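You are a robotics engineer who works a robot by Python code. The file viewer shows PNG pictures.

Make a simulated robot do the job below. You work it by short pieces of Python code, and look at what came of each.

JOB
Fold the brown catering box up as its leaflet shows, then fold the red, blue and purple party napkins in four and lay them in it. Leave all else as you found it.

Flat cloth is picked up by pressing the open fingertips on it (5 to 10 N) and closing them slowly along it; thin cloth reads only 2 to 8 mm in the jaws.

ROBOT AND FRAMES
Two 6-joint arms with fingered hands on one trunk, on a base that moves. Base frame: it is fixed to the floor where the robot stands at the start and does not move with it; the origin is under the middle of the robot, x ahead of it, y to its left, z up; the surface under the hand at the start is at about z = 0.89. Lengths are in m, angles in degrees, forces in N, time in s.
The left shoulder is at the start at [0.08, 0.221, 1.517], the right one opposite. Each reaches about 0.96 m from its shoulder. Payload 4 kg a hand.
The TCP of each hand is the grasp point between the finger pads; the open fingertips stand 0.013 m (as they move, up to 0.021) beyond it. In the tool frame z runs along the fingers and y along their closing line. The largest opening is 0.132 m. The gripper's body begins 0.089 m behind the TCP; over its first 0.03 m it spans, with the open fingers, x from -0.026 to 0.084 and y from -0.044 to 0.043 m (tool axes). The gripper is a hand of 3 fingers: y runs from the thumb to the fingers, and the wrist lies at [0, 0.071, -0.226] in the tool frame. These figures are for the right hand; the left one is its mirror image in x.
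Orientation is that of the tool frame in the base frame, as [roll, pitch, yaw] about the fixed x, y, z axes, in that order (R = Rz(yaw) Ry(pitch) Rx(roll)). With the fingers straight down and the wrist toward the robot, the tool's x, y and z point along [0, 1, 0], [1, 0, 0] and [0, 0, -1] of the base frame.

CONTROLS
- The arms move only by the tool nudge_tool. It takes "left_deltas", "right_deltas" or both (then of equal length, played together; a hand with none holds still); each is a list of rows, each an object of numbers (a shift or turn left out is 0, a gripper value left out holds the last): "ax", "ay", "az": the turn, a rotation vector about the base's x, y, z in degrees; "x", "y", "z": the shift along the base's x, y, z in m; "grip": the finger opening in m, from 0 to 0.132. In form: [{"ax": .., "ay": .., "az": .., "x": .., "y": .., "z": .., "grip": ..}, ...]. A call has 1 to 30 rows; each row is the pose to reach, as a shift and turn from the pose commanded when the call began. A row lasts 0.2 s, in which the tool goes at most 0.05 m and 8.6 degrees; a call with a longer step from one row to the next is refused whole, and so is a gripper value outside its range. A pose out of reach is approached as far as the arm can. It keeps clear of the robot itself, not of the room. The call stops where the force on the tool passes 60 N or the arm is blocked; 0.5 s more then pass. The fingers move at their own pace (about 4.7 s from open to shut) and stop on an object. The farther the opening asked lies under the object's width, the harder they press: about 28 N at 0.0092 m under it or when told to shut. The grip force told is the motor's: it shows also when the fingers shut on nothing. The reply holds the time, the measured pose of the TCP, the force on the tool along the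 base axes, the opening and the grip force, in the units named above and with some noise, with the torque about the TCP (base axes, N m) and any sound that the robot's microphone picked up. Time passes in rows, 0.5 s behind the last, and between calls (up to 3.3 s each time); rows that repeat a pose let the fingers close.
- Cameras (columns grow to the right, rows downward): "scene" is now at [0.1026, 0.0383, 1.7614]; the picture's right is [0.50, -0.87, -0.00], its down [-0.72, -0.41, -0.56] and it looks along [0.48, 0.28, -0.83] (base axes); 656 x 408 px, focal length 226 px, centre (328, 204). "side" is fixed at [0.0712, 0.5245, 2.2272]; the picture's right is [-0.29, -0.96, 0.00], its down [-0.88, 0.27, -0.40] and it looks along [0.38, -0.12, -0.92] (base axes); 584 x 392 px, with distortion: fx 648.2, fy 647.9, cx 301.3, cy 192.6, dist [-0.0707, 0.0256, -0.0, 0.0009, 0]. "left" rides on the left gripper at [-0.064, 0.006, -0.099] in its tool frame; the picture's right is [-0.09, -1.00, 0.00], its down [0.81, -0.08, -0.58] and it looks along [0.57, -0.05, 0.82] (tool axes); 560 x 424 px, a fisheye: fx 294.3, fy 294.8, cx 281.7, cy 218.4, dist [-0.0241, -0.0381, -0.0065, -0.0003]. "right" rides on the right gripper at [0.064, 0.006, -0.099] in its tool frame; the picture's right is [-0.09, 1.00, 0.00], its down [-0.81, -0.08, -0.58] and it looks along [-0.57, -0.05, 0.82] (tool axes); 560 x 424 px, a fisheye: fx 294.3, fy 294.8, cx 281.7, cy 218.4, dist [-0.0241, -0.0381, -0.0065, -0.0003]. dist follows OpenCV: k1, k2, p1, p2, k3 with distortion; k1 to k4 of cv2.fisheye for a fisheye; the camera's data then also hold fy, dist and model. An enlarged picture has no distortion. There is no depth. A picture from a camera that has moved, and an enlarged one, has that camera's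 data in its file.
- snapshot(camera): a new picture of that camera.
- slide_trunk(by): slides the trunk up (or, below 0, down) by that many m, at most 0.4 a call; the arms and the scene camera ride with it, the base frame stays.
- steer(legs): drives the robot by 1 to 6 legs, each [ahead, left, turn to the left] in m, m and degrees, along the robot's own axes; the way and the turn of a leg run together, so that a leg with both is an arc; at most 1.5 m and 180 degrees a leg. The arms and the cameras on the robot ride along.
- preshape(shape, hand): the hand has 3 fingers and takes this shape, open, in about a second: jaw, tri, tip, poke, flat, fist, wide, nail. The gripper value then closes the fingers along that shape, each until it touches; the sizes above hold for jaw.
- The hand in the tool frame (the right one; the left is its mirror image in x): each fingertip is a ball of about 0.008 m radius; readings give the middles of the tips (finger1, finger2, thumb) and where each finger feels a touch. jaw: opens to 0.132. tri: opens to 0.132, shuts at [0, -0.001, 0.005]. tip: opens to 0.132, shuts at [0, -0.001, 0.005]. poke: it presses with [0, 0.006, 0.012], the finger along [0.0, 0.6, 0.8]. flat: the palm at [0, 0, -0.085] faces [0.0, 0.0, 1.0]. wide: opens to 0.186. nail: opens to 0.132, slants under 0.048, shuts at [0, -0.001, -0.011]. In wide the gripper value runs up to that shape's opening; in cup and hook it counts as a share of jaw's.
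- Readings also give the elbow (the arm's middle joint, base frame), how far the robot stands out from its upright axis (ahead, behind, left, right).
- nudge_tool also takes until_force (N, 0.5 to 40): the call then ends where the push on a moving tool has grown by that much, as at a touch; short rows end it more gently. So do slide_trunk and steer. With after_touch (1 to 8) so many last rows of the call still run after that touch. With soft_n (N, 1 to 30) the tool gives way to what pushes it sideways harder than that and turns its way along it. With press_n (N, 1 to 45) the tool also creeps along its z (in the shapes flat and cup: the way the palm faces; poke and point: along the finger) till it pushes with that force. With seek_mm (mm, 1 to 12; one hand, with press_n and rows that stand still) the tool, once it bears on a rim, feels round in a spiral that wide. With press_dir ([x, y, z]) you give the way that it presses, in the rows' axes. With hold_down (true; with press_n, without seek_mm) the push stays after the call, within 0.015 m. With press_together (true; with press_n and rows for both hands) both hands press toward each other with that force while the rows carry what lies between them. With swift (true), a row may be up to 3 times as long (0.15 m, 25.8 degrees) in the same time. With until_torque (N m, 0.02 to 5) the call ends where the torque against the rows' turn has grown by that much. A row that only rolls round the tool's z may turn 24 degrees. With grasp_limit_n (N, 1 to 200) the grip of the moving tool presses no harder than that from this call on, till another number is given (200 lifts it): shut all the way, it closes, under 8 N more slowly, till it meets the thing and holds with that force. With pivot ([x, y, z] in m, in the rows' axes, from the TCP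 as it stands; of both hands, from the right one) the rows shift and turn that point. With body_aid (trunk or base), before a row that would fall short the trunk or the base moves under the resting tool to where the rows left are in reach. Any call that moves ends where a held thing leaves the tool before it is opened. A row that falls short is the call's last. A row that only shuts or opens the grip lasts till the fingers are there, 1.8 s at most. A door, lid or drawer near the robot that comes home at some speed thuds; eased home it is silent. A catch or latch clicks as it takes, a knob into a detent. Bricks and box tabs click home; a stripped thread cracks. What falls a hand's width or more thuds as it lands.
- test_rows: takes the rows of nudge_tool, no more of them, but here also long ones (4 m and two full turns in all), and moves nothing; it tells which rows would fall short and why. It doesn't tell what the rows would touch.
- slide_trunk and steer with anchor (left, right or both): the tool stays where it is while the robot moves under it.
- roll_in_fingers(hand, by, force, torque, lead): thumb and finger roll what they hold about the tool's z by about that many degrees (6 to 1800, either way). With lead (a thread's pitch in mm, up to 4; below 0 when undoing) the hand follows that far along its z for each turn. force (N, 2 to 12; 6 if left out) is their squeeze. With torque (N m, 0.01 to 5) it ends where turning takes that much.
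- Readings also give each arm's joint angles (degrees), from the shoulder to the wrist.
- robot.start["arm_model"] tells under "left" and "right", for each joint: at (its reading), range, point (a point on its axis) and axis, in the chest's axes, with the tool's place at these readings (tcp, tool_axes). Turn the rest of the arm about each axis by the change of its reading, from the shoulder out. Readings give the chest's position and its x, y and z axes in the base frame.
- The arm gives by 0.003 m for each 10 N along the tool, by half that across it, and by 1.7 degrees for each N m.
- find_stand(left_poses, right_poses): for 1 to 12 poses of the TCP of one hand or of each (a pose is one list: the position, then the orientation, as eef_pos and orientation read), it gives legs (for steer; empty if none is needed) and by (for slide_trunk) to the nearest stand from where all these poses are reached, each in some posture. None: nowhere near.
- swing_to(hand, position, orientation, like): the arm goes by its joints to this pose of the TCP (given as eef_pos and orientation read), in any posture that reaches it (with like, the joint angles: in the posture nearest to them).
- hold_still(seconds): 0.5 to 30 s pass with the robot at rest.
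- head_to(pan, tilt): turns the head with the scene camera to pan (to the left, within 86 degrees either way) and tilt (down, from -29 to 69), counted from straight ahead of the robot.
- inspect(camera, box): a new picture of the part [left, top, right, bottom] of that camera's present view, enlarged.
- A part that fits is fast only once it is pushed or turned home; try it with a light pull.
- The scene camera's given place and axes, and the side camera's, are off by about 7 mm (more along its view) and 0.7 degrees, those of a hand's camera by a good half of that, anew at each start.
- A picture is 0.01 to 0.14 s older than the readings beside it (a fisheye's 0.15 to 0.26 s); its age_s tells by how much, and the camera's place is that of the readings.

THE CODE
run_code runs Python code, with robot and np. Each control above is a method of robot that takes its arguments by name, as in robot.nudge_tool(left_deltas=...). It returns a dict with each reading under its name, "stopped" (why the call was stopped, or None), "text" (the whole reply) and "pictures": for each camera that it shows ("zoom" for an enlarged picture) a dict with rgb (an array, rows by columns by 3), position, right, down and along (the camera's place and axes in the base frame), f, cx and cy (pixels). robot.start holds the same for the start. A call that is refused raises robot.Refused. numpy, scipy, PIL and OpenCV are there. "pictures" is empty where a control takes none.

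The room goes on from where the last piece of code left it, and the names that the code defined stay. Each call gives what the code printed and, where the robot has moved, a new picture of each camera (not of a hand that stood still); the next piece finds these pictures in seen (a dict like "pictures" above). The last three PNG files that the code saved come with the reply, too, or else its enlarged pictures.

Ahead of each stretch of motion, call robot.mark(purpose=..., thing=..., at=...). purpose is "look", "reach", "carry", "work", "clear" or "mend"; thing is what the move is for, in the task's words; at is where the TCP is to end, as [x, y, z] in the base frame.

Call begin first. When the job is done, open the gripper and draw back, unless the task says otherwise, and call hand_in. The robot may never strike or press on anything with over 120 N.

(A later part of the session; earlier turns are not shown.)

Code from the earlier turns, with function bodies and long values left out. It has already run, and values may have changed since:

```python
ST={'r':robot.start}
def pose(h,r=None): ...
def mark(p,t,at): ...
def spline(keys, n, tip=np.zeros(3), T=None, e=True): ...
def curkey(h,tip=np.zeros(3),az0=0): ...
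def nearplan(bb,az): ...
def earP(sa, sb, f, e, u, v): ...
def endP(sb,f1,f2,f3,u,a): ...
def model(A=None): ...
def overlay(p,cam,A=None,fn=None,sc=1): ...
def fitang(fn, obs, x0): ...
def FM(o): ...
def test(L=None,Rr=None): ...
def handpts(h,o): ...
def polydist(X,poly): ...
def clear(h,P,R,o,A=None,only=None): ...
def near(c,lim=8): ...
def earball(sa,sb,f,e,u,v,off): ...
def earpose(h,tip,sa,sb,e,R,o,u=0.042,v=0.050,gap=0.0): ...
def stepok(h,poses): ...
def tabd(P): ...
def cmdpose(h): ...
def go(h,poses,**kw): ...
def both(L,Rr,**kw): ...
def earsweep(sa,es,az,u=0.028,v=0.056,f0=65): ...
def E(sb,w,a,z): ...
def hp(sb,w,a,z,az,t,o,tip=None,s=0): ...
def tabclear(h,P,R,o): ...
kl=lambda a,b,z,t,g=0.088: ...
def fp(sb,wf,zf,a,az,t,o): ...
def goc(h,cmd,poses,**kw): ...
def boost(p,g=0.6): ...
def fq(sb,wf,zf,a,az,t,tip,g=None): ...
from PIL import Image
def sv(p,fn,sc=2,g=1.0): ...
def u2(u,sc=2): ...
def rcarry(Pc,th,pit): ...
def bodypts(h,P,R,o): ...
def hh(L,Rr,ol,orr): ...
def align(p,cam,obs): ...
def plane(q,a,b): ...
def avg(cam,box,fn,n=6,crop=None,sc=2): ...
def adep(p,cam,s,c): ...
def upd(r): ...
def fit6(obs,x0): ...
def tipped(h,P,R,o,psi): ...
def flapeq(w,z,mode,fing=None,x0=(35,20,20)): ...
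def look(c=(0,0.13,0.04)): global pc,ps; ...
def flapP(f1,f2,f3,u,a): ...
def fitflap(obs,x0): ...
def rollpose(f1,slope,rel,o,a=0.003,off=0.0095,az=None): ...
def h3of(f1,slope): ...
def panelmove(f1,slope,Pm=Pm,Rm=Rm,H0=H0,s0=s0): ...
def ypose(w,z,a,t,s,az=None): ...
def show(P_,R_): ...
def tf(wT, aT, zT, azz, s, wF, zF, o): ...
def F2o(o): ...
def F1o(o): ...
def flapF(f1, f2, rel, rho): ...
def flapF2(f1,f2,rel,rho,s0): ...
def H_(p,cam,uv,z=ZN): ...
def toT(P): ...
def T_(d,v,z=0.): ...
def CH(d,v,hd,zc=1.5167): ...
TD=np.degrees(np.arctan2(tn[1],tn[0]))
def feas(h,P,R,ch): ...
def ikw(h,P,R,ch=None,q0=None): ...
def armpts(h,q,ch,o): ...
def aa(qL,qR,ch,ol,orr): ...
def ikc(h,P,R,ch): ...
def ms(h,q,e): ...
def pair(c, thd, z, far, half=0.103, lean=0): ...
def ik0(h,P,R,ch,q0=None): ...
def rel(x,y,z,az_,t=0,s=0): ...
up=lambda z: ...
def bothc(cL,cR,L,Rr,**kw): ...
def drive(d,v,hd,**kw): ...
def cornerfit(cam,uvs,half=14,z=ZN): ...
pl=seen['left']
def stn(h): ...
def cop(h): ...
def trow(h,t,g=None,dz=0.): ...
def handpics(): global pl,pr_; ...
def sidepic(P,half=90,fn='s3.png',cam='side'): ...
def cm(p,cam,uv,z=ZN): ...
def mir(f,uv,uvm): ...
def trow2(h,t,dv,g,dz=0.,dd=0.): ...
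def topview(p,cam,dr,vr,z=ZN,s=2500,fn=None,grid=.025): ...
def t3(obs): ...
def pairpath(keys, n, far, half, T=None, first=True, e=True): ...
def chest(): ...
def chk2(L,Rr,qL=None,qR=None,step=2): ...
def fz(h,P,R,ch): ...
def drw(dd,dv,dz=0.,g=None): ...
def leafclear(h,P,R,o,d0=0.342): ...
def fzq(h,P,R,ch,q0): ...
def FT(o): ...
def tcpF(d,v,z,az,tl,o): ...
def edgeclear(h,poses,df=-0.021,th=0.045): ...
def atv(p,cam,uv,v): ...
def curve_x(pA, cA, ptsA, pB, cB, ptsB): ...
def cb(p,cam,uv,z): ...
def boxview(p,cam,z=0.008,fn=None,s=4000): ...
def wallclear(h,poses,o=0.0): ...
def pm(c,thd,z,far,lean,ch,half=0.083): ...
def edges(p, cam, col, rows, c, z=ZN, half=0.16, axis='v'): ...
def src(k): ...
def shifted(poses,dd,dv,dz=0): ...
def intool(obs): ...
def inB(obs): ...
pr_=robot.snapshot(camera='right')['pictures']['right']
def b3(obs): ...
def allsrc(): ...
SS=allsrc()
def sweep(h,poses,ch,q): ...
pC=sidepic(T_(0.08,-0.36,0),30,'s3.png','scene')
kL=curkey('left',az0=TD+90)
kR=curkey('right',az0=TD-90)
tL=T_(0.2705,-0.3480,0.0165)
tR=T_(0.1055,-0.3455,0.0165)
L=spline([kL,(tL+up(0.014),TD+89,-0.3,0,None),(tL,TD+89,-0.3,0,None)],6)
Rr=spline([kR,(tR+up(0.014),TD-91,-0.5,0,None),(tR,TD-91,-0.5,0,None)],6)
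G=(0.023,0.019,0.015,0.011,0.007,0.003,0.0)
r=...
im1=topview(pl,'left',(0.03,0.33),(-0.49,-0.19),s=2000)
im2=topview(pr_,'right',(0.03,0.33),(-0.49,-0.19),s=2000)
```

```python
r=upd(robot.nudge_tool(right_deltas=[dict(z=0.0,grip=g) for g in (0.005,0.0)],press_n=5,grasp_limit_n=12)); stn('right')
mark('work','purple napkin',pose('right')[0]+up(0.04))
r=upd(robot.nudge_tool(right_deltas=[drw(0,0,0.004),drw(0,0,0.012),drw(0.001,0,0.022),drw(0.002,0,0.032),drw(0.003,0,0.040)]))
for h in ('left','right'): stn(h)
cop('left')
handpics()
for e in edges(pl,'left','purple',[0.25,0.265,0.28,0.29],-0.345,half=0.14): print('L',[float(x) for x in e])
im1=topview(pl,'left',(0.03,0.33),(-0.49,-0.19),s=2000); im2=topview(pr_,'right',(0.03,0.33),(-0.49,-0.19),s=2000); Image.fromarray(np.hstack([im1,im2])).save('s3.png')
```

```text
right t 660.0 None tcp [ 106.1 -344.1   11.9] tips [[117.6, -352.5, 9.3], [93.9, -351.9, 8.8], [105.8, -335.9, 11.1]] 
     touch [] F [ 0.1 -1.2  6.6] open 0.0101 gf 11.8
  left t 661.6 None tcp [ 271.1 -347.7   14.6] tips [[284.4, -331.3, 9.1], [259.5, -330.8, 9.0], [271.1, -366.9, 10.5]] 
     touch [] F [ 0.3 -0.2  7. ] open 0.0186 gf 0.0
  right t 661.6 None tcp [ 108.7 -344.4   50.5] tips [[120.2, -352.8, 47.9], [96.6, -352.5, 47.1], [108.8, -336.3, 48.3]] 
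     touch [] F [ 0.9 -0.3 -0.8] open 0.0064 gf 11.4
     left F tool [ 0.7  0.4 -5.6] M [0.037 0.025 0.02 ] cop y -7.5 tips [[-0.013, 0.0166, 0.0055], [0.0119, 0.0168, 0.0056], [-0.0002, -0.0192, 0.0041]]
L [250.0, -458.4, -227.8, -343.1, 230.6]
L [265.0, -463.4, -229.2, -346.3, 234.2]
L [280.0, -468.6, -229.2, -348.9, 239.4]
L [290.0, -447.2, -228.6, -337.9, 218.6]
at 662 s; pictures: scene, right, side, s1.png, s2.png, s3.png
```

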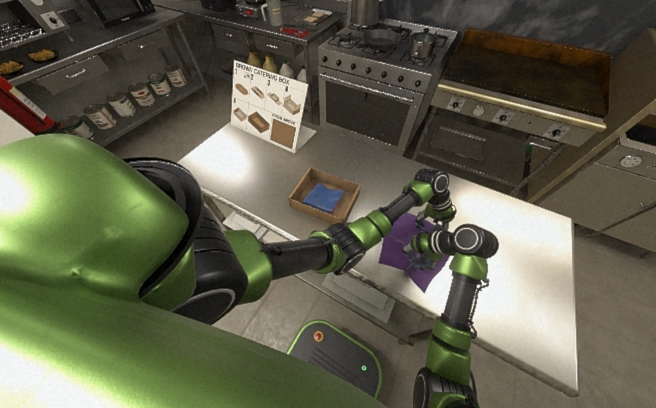

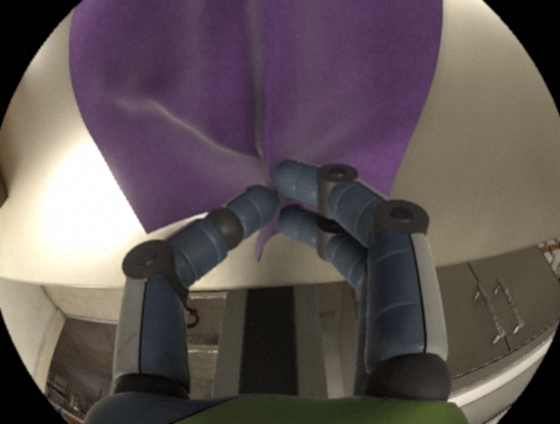

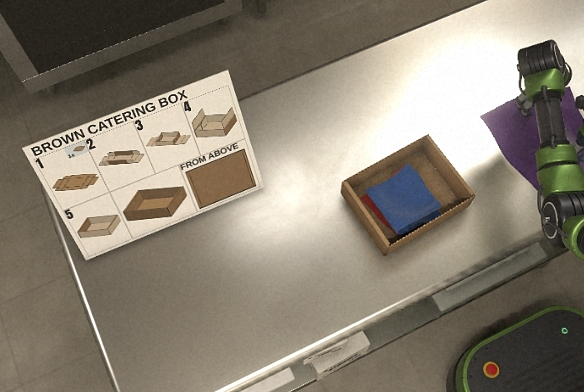

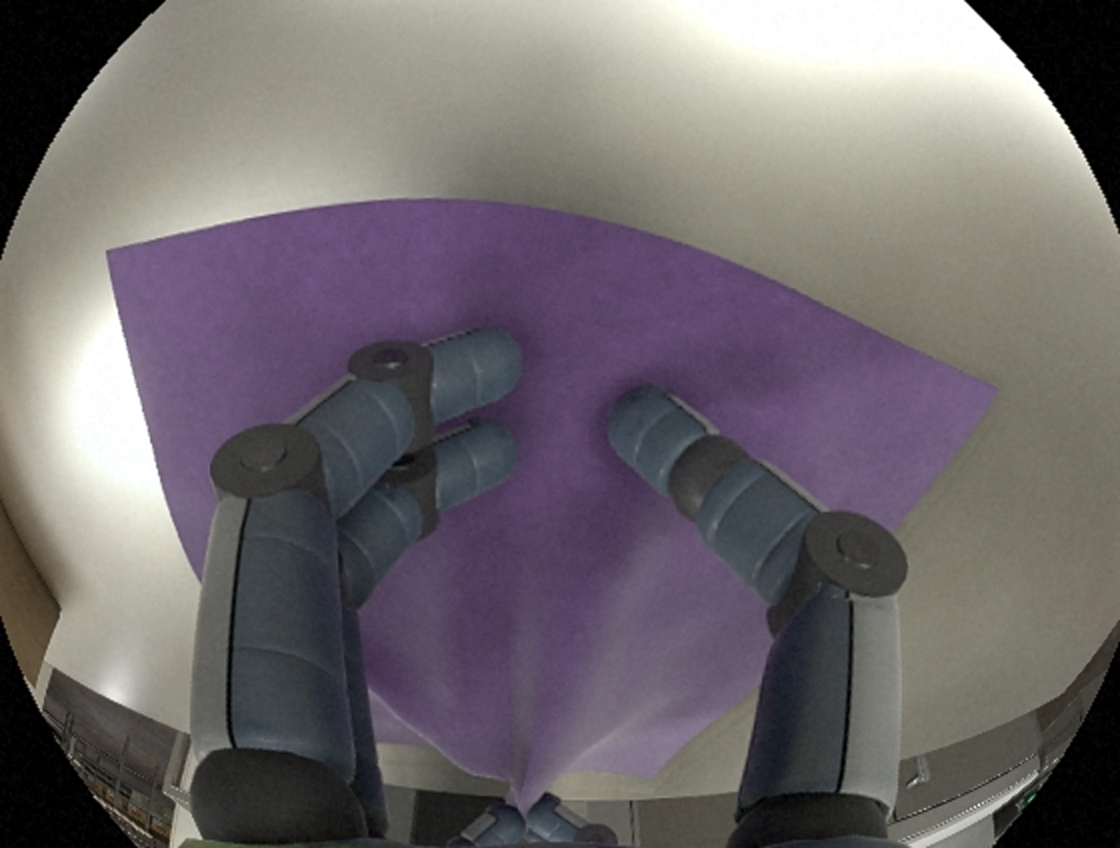

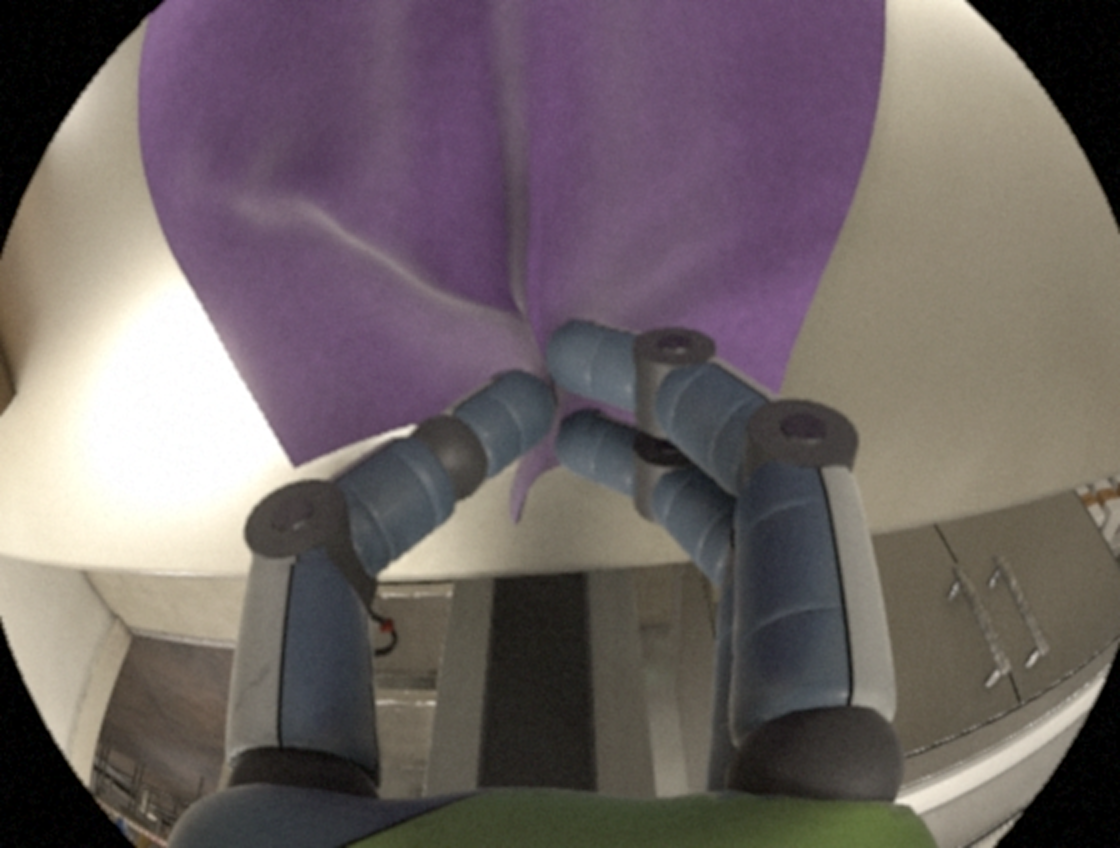

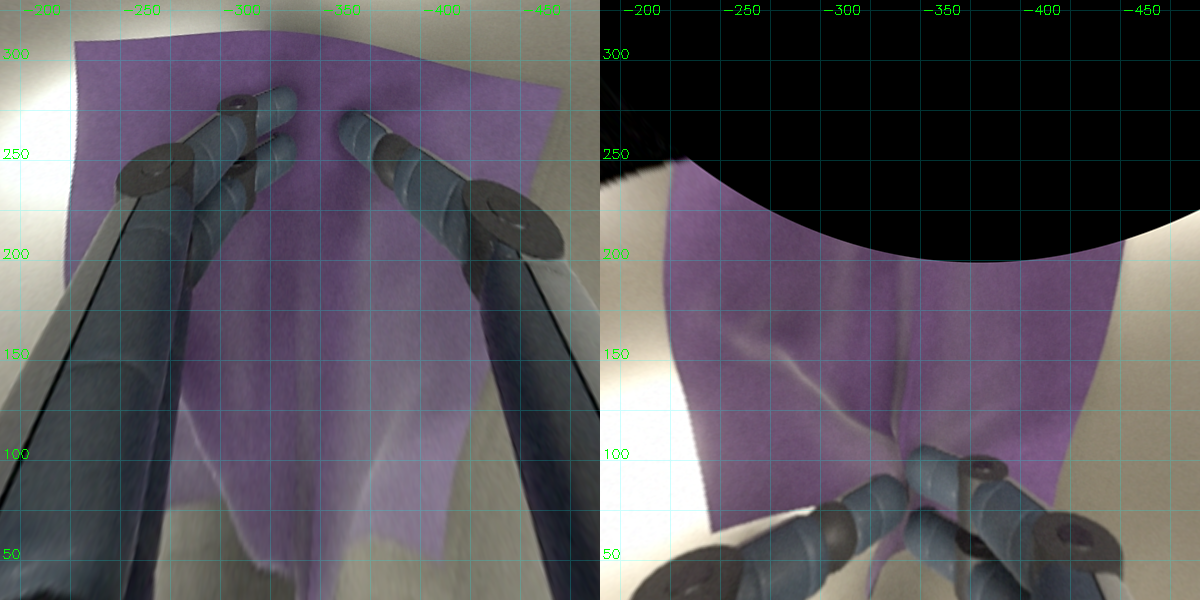

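```python
mark('work','purple napkin',pose('left')[0]-up(0.002))
G=(0.015,0.011,0.007,0.003,0.0)
r=upd(robot.nudge_tool(left_deltas=[dict(z=0.0,grip=g) for g in G],press_n=6.5,grasp_limit_n=12))
for h in ('left','right'): stn(h)
cop('left')
handpics()
for e in edges(pl,'left','purple',[0.25,0.265,0.28,0.29],-0.345,half=0.14): print('L',[float(x) for x in e])
topview(pl,'left',(0.1,0.33),(-0.49,-0.19),s=3500,fn='s2.png')
pC=sidepic(T_(0.26,-0.345,0.01),half=35,fn='s3.png',cam='scene')
```

```text
left t 663.7 None tcp [ 270.8 -348.    12.5] tips [[282.9, -339.8, 8.7], [258.9, -339.9, 9.5], [270.7, -356.0, 10.5]] 
     touch [] F [0.6 0.2 6.7] open 0.0072 gf 12.2
  right t 663.7 None tcp [ 108.7 -344.4   50.3] tips [[120.3, -353.3, 46.9], [96.6, -352.5, 46.9], [108.8, -336.3, 48.1]] 
     touch [] F [ 0.5 -0.3 -0.6] open 0.0058 gf 11.5
     left F tool [ 0.3  0.8 -5.3] M [0.061 0.069 0.01 ] cop y -13.6 tips [[-0.012, 0.0084, 0.0038], [0.012, 0.0079, 0.003], [0.0, -0.008, 0.002]]
L [250.0, -453.4, -239.8, -346.6, 213.6]
L [265.0, -457.2, -244.0, -350.6, 213.2]
L [280.0, -461.4, -246.0, -353.7, 215.4]
L [290.0, -428.0, -246.6, -337.3, 181.4]
at 667 s; pictures: scene, left, side, s1.png, s2.png, s3.png
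```

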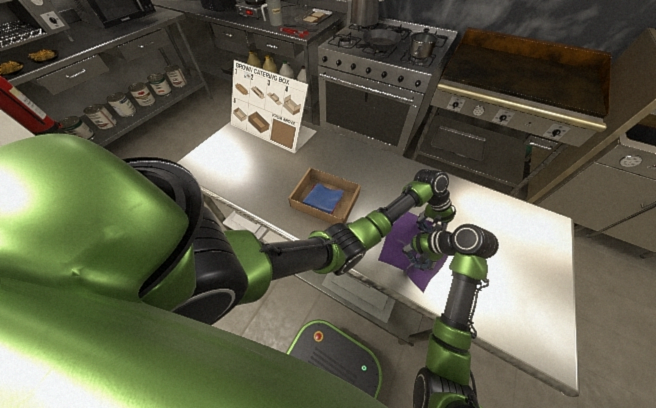

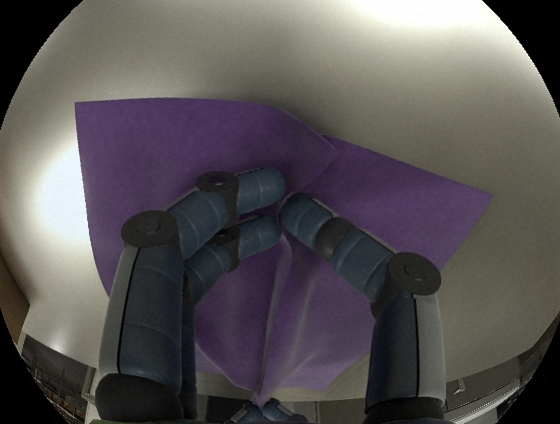

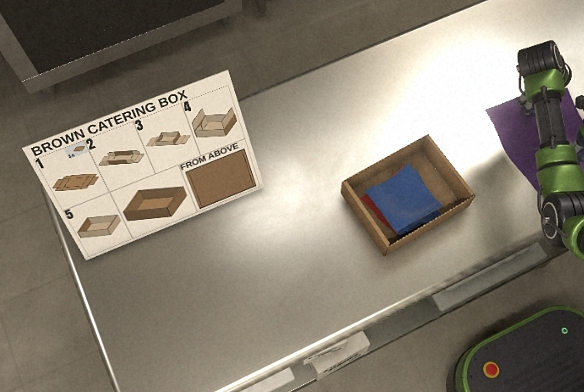

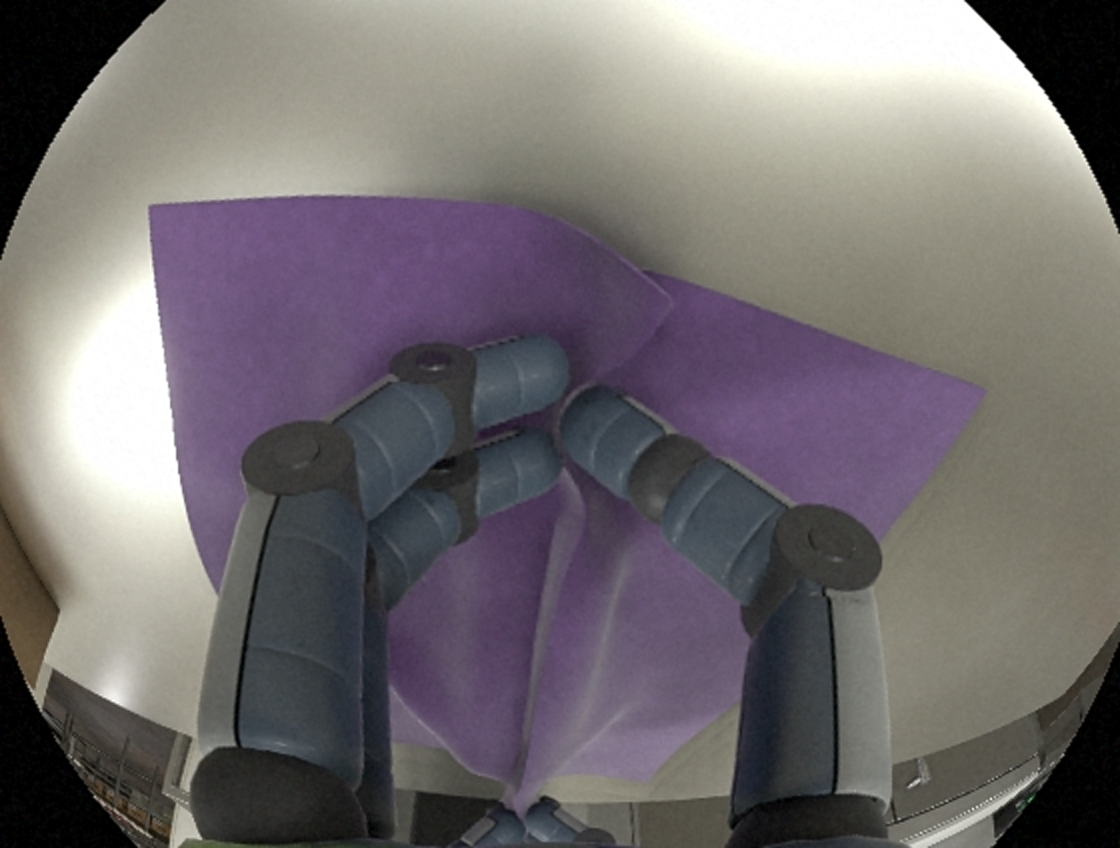

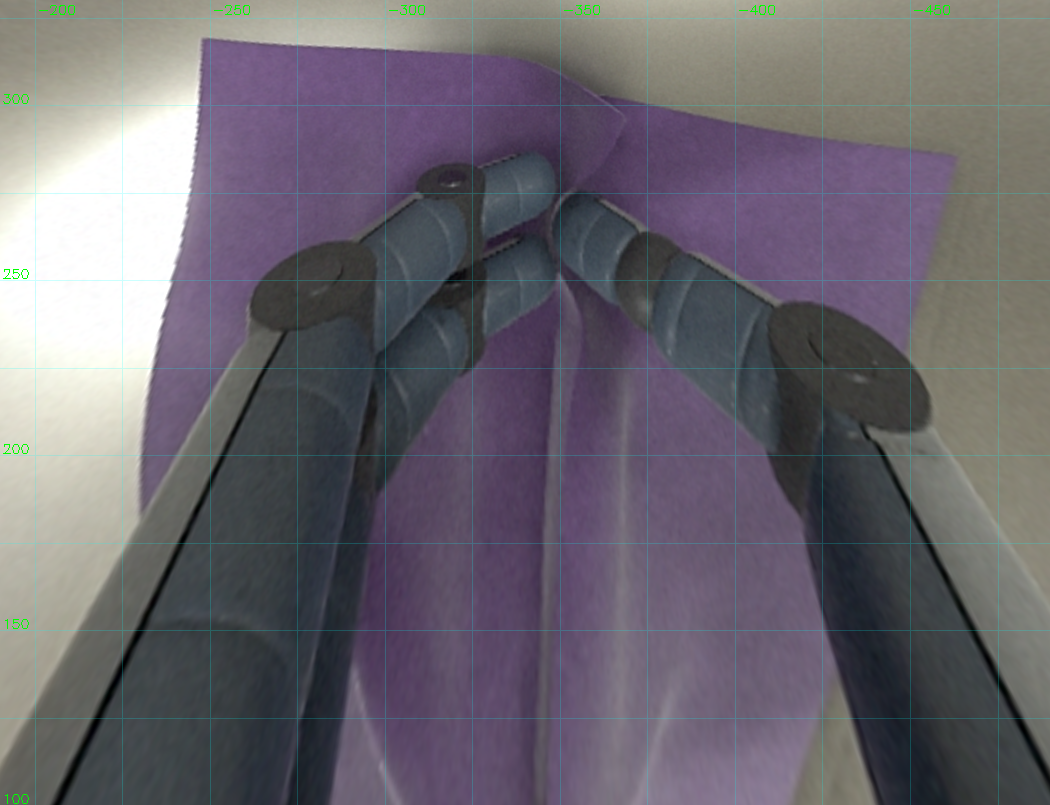

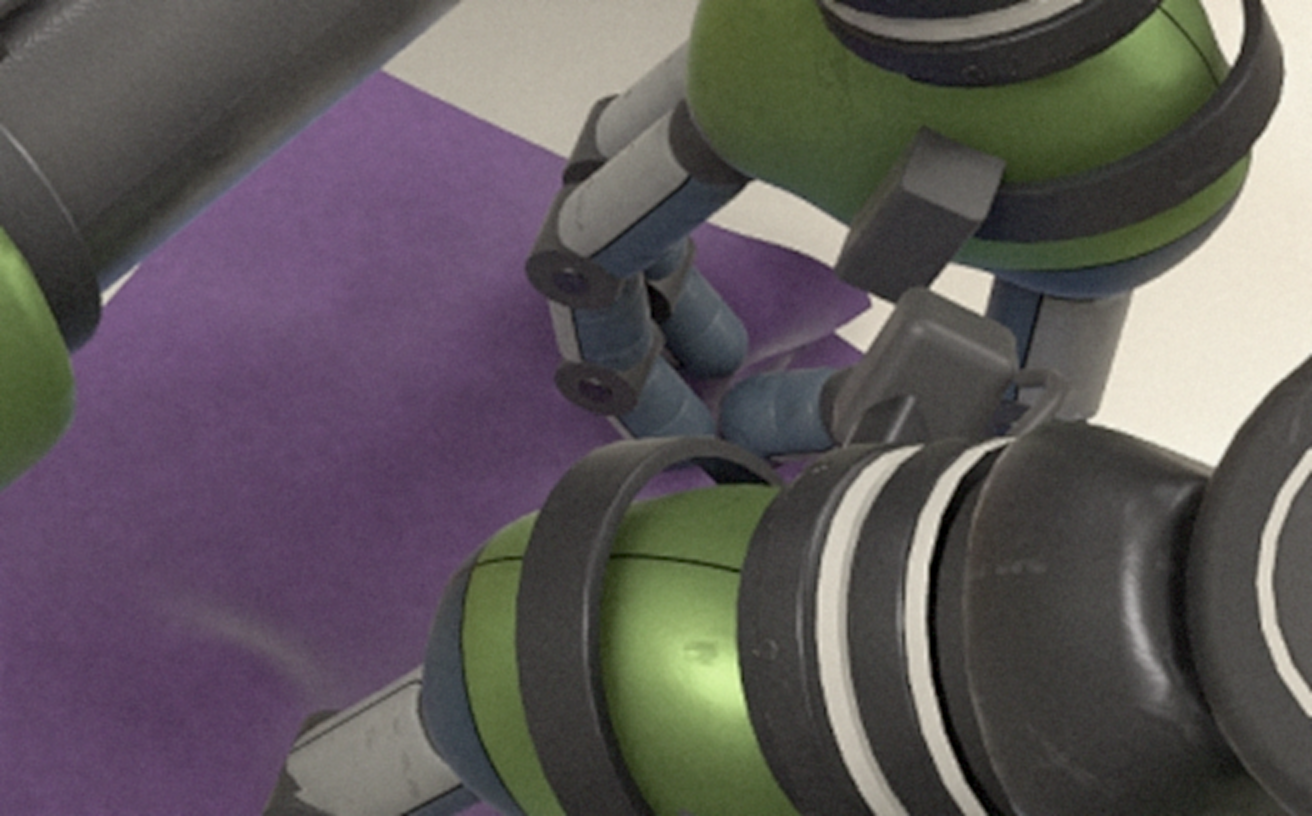

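```python
qL=np.array(ST['r']['left_joint angles'],float); qR=np.array(ST['r']['right_joint angles'],float)
keys=[(0.105,-0.415,0.147,0,0,None),(0.081,-0.425,0.140,0,5,None),(0.081,-0.385,0.116,0,12,None),(0.081,-0.34,0.095,0,18,None),(0.081,-0.295,0.060,0,24,None),(0.081,-0.258,0.022,0,30,None)]
ch=CH(-0.3536,-0.2693,8.3,1.52)
for h,q in (('left',qL),('right',qR)):
    print(h,sweep(h,[pair((d,v),th,z,'left',0.0835,ln)[h] for d,v,z,th,ln,g in [(0.19,-0.346,0.145,0,0,0),(0.15,-0.38,0.147,0,0,0)]+keys],ch,q)[0])
mark('work','purple napkin',pose('left')[0]+up(0.117))
r=upd(robot.slide_trunk(by=0.117)); stn('left'); stn('right'); print(r['chest position'])
handpics(); pC=sidepic(T_(0.19,-0.345,0.08),half=50,fn='s3.png',cam='scene')
```

```text
left [' 31/63', ' 31/70', ' 32/76', ' 35/81', ' 37/84', ' 36/84', ' 34/79', ' 32/69']
right [' 12/110', '  9/118', '  5/125', '  5/128', ' 12/124', ' 17/117', ' 22/106', ' 26/93']
  left t 668.7 None tcp [ 270.5 -347.9  126.4] tips [[282.6, -339.6, 122.6], [258.6, -340.5, 122.3], [270.4, -355.8, 124.4]] 
     touch [] F [ 0.7 -1.2  1.2] open 0.0058 gf 11.9
  right t 668.7 None tcp [ 108.8 -344.5  166.3] tips [[120.4, -353.4, 162.9], [96.7, -352.6, 162.9], [108.9, -336.5, 164.1]] 
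     touch [] F [ 1.  -0.3 -0.7] open 0.0058 gf 11.8
[0.052, -0.2654, 1.5201]
at 672 s; pictures: scene, right, left, side, s1.png, s2.png, s3.png
```

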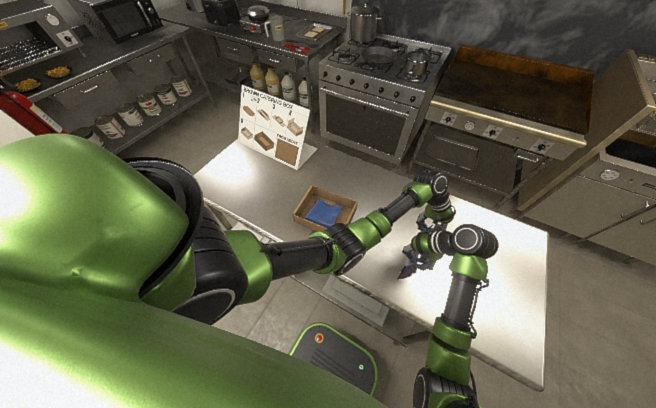

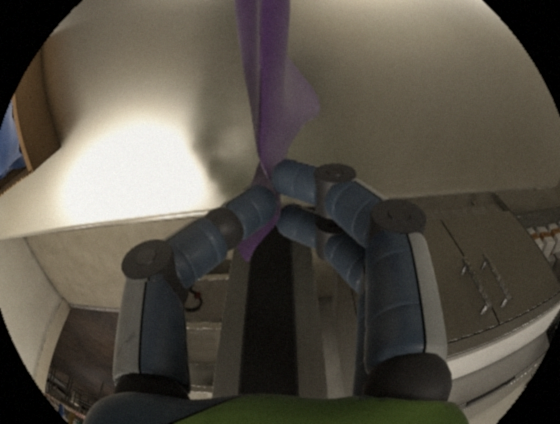

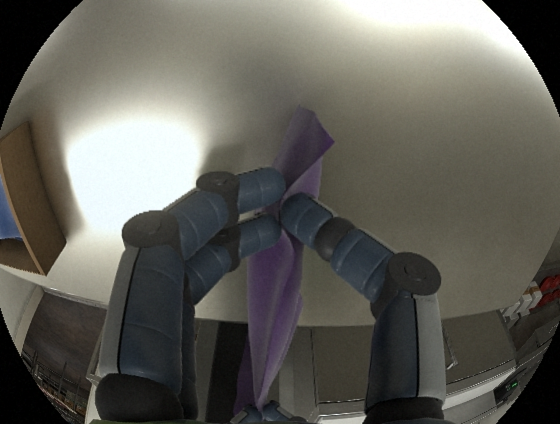

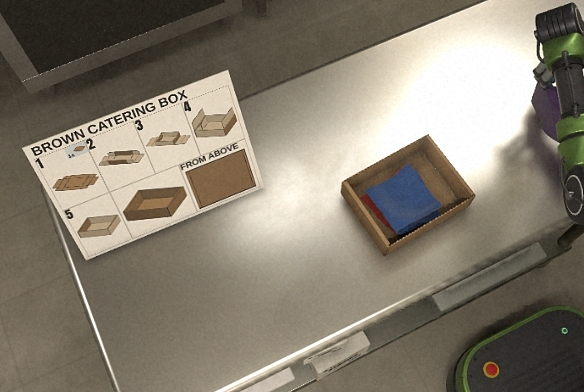

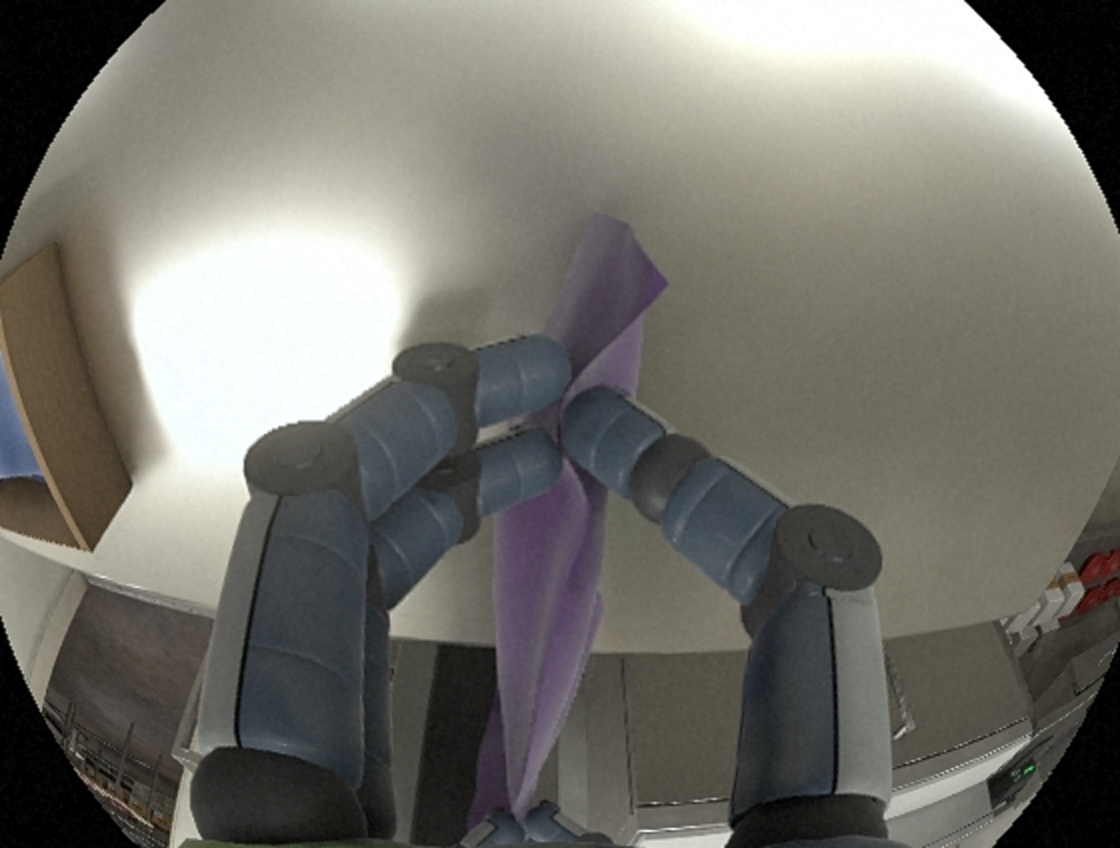

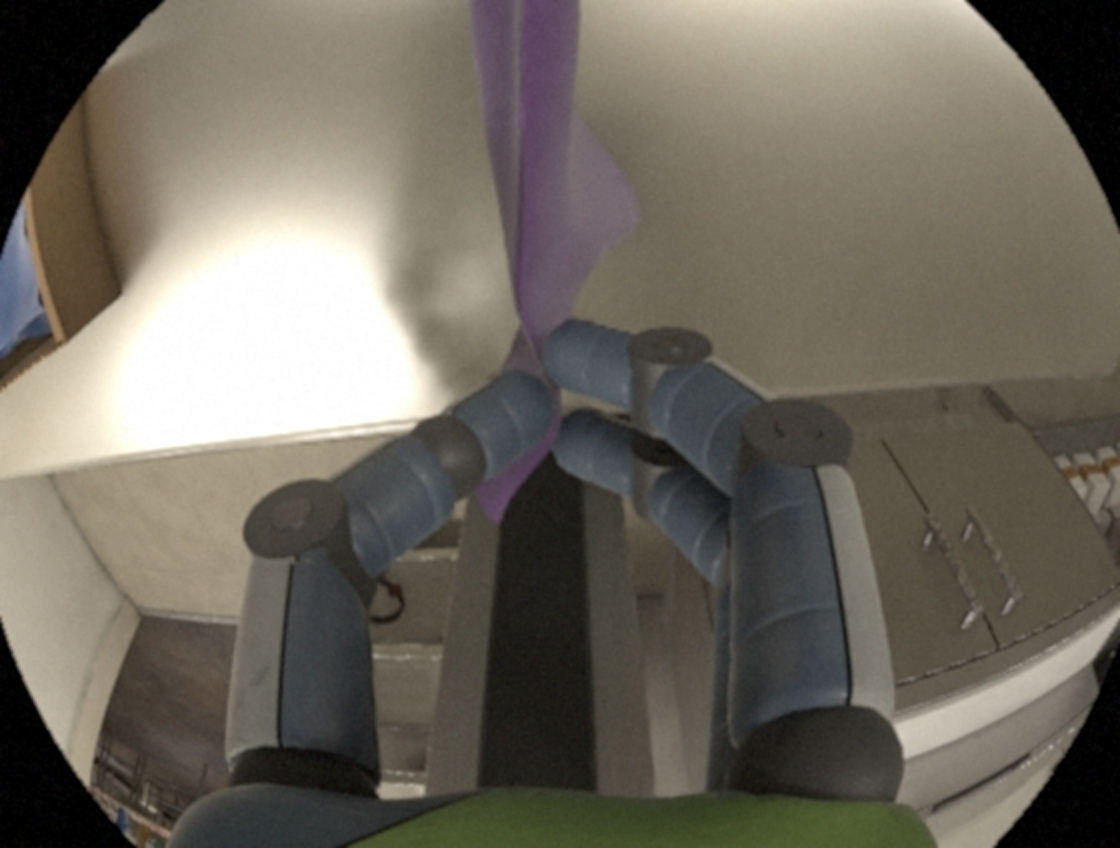

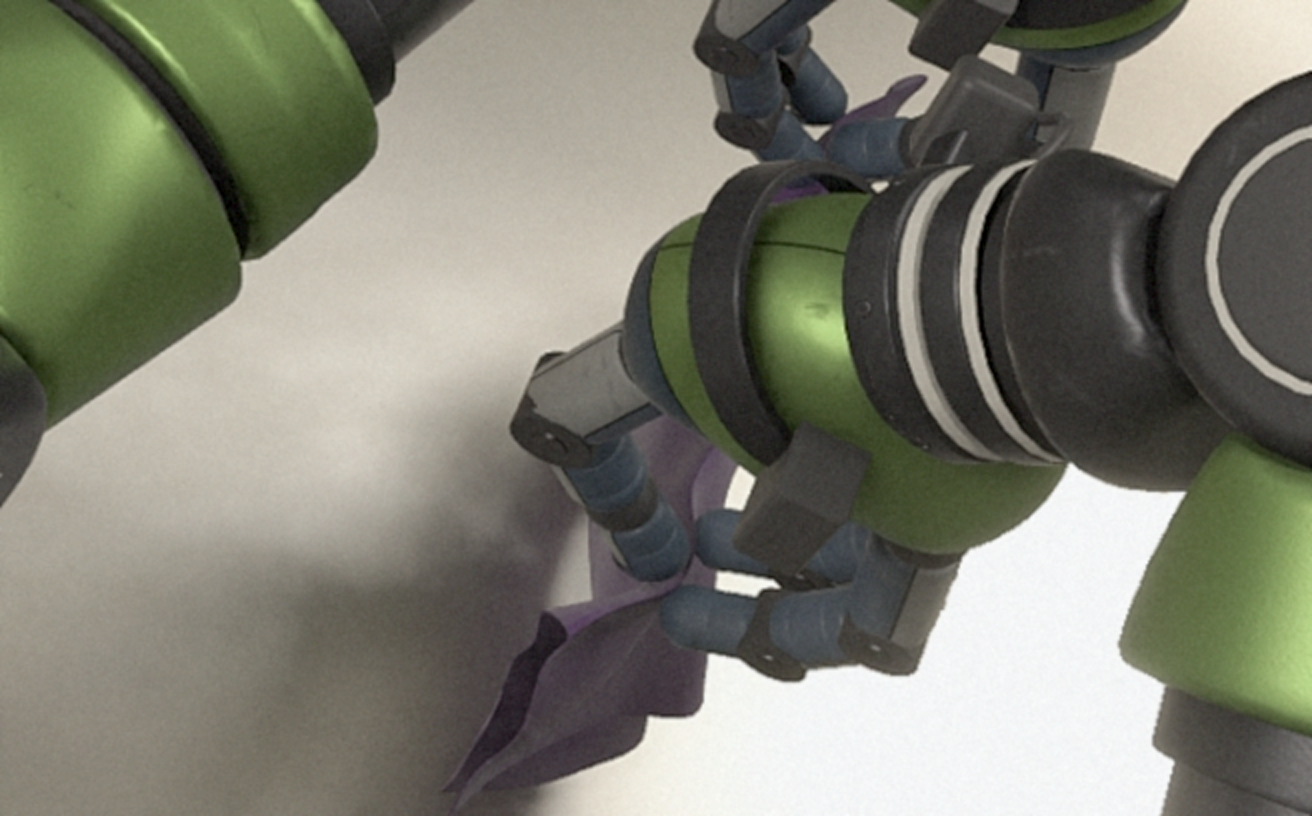

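```python
keys=[(0.155,-0.375,0.149,0,0,None),(0.105,-0.415,0.147,0,0,None),(0.081,-0.425,0.140,0,5,None),(0.081,-0.385,0.116,0,12,None),(0.081,-0.34,0.095,0,18,None),(0.081,-0.295,0.060,0,24,None),(0.081,-0.258,0.022,0,30,None)]
L2,R2=pairpath(keys,30,'left',0.084,T=[0,4.5,9,12.5,16.5,20.5,25,30],e=False)
print([round(1000*np.linalg.norm(a[0]-b[0])) for a,b in zip(L2,R2)])
ok=test(L2,R2) and stepok('left',L2) and stepok('right',R2); QL,QR=chk2(L2,R2)
if ok:
    mark('work','purple napkin',R2[-1][0])
    r=both(L2[:12],R2[:12]); stn('left'); stn('right'); handpics()
    pC=sidepic(T_(0.08,-0.42,0.07),half=55,fn='s3.png',cam='scene')
```

```text
[166, 166, 167, 168, 168, 169, 168, 168, 168, 168, 168, 168, 168, 168, 168, 168, 168, 168, 168, 168, 168, 168, 168, 168, 168, 168, 168, 168, 168, 168]
left max step [0.016 1.883] 30
right max step [0.016 1.883] 30
left bad [] min margin 31.0 end [ -4.  11.  70.  71. -83.  84.]
right bad [] min margin 5.4 end [-46.   2.  94.   7. -88. 136.]
[(36, 'ball', 'cam'), (43, 'ball', 'cam'), (48, 'ball', 'cam'), (48, 'ball', 'cam'), (47, 'ball', 'cam'), (47, 'ball', 'cam'), (47, 'ball', 'cam'), (47, 'ball', 'cam'), (47, 'ball', 'cam'), (47, 'ball', 'cam'), (47, 'ball', 'cam'), (47, 'ball', 'cam'), (47, 'ball', 'cam'), (47, 'ball', 'cam'), (43, 'fore', 'ball2')]
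  left t 680.3 None tcp [ 167.3 -424.3  142.5] tips [[179.3, -416.2, 138.1], [155.3, -417.4, 137.8], [167.3, -432.4, 141.1]] 
     touch [] F [ 1.1 -0.6  1.1] open 0.0058 gf 12.1
  right t 680.3 None tcp [  -1.  -424.9  142. ] tips [[10.7, -433.9, 139.2], [-13.1, -432.4, 139.0], [-1.0, -417.0, 139.3]] 
     touch [] F [ 1.   0.  -0.5] open 0.0058 gf 11.6
at 681 s; pictures: scene, right, left, side, s1.png, s2.png, s3.png
```

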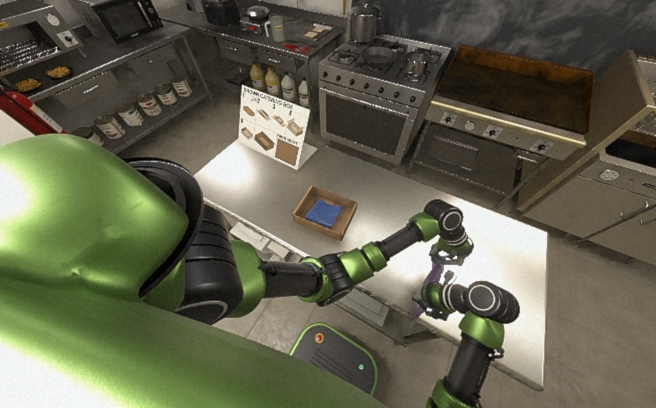

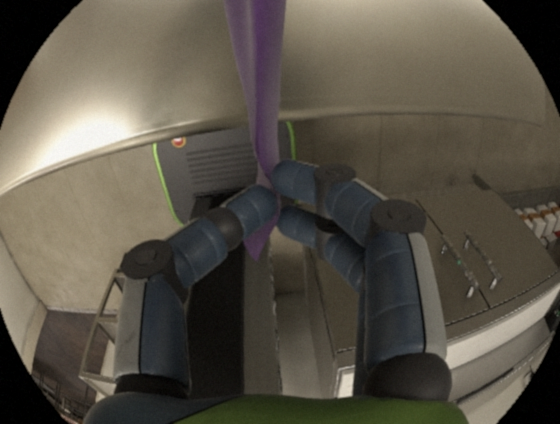

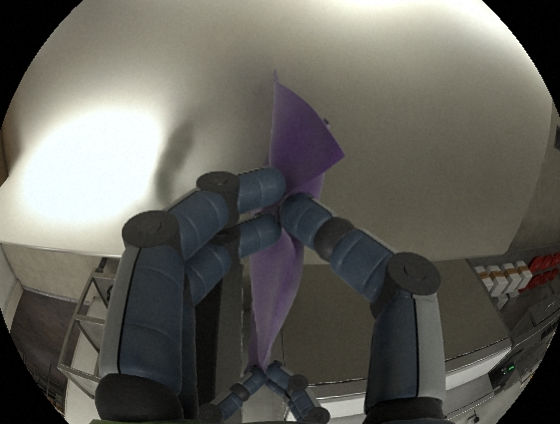

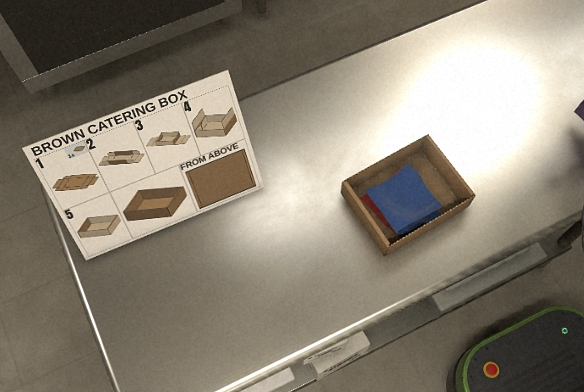

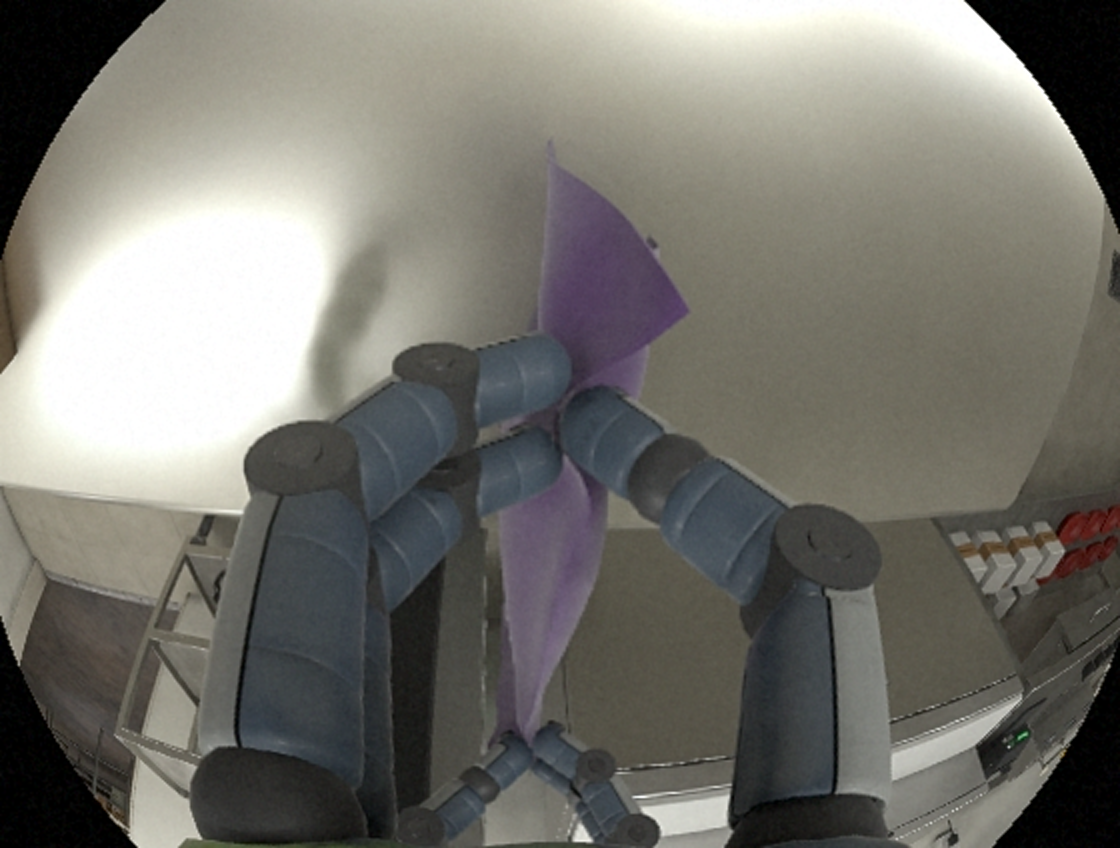

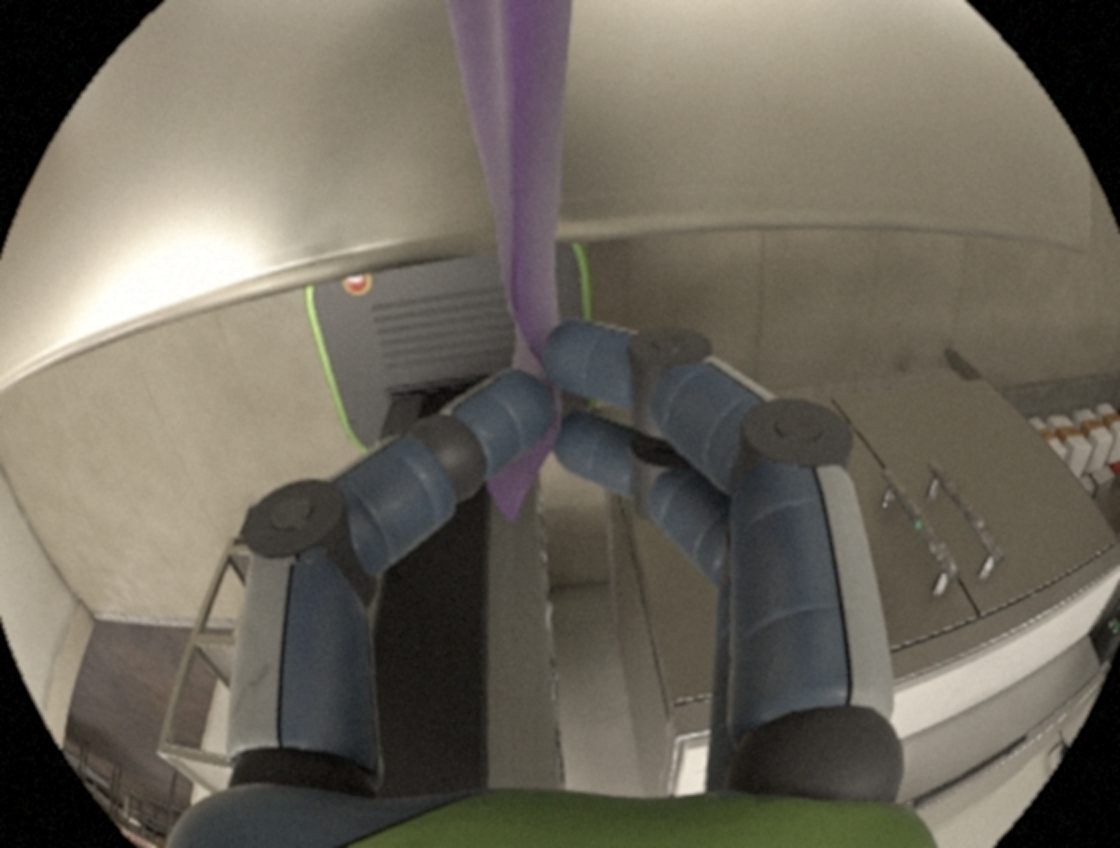

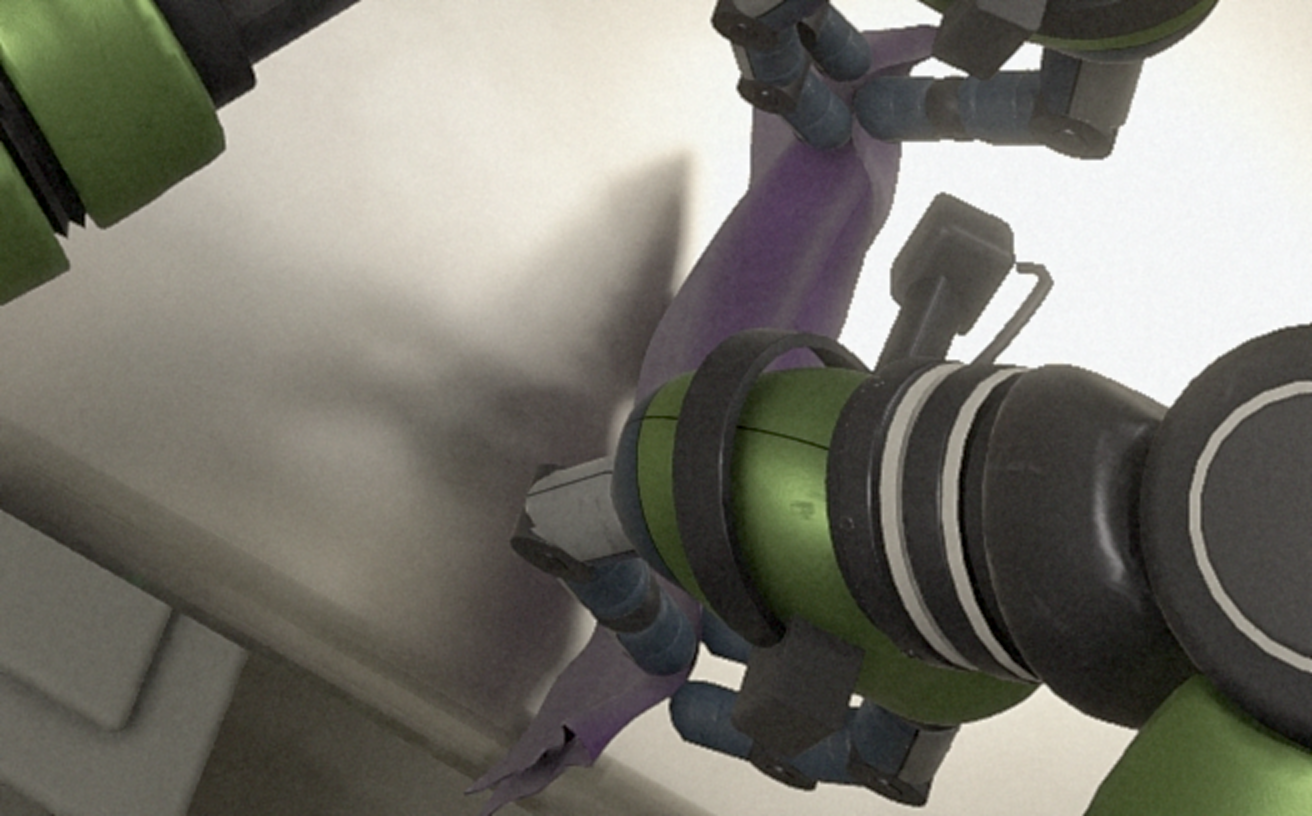

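```python
r=both(L2[12:23],R2[12:23]); stn('left'); stn('right'); handpics()
pC=sidepic(T_(0.08,-0.35,0.04),half=55,fn='s3.png',cam='scene')
print(SS[305]); print(SS[306])
```

```text
left t 684.2 None tcp [ 164.9 -313.2   76.4] tips [[176.9, -306.7, 69.9], [152.9, -307.9, 69.9], [164.9, -321.4, 77.4]] 
     touch [] F [ 1.8 -0.9  1.4] open 0.0058 gf 11.4
  right t 684.2 None tcp [  -2.7 -312.8   76. ] tips [[9.0, -322.2, 75.9], [-14.8, -320.8, 75.2], [-2.7, -306.0, 71.1]] 
     touch [] F [ 0.8 -0.2 -0.1] open 0.0058 gf 11.9
r=both(L2[18:],R2[18:]); stn('left'); stn('right'); handpics()
ps=sidepic(T_(0.08,-0.33,0.01),half=55,fn='s3.png',cam='scene')
kL=curkey('left',az0=TD+90); kR=curkey('right',az0=TD-90); T=[0,4,7,11.5,16]
L=spline([kL,(T_(0.1643,-0.243,0.028),TD+90,30,0,0.03),(T_(0.165,-0.207,0.06),TD+90,26,0,0.03),(T_(0.172,-0.11,0.13),TD+96,14,0,0.03),(T_(0.18,-0.01,0.15),TD+110,5,0,0.03)],16,T=T,e=False)
Rr=spline([kR,(T_(-0.0025,-0.243,0.028),TD-90,-30,0,0.03),(T_(-0.001,-0.218,0.056),TD-92,-26,0,0.03),(T_(0.012,-0.255,0.090),TD-106,-13,0,0.04),(T_(0.03,-0.315,0.10),TD-128,0,0,0.055)],16,T=T,e=False)
print(test(L,Rr)); QL,QR=chk2(L,Rr,step=1)
print(stepok('left',L),stepok('right',Rr))
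for v0 in (-0.276,-0.2,-0.1,0.0,0.04,0.08):
    q,e=ik('right',Rr[-1][0],Rr[-1][1],QR[-1],CH(-0.3515,v0,8.5),150); print(v0,ms('right',q,e),q[IDX].round(0))
A=TD-180; VG=-0.32
for v0 in (0.0,0.03,0.06,0.09):
    q0=QR[-1]; out=[]
    for P,R,zc in [(T_(-0.01,VG,0.055),ori(A+15,25),1.517),(tcpF(-0.065,VG,-0.005,A,48,0.055),ori(A,48),1.517),(tcpF(-0.055,VG,-0.033,A,55,0.055),ori(A,55),1.517),(tcpF(-0.015,VG,0.017,A,55,0.0),ori(A,55),1.517),(T_(0.045,VG,0.18),ori(A+4,32),1.583),(T_(0.15,-0.25,0.29),ori(TD-150),1.583),(B(0,-0.11,0.333),ori(TB-119),1.583),(B(0,-0.064,0.32),ori(TB-106),1.583),(B(0,-0.056,0.265),ori(TB-91),1.583),(B(0,0.02,0.205),ori(TB-90,-13),1.583),(B(0,0.08,0.13),ori(TB-90,-8),1.583),(B(0,-0.008,0.09),ori(TB-90,12),1.583),(B(0,-0.04,0.045),ori(TB-90,5),1.583)]:
        ch=CH(-0.3515,v0,8.5,zc); q,e=ik('right',P,R,q0,ch,200); q0=q; out.append(ms('right',q,e).strip())
    print(v0,out)
at 684 s; pictures: scene, right, left, side, s1.png, s2.png, s3.png
```

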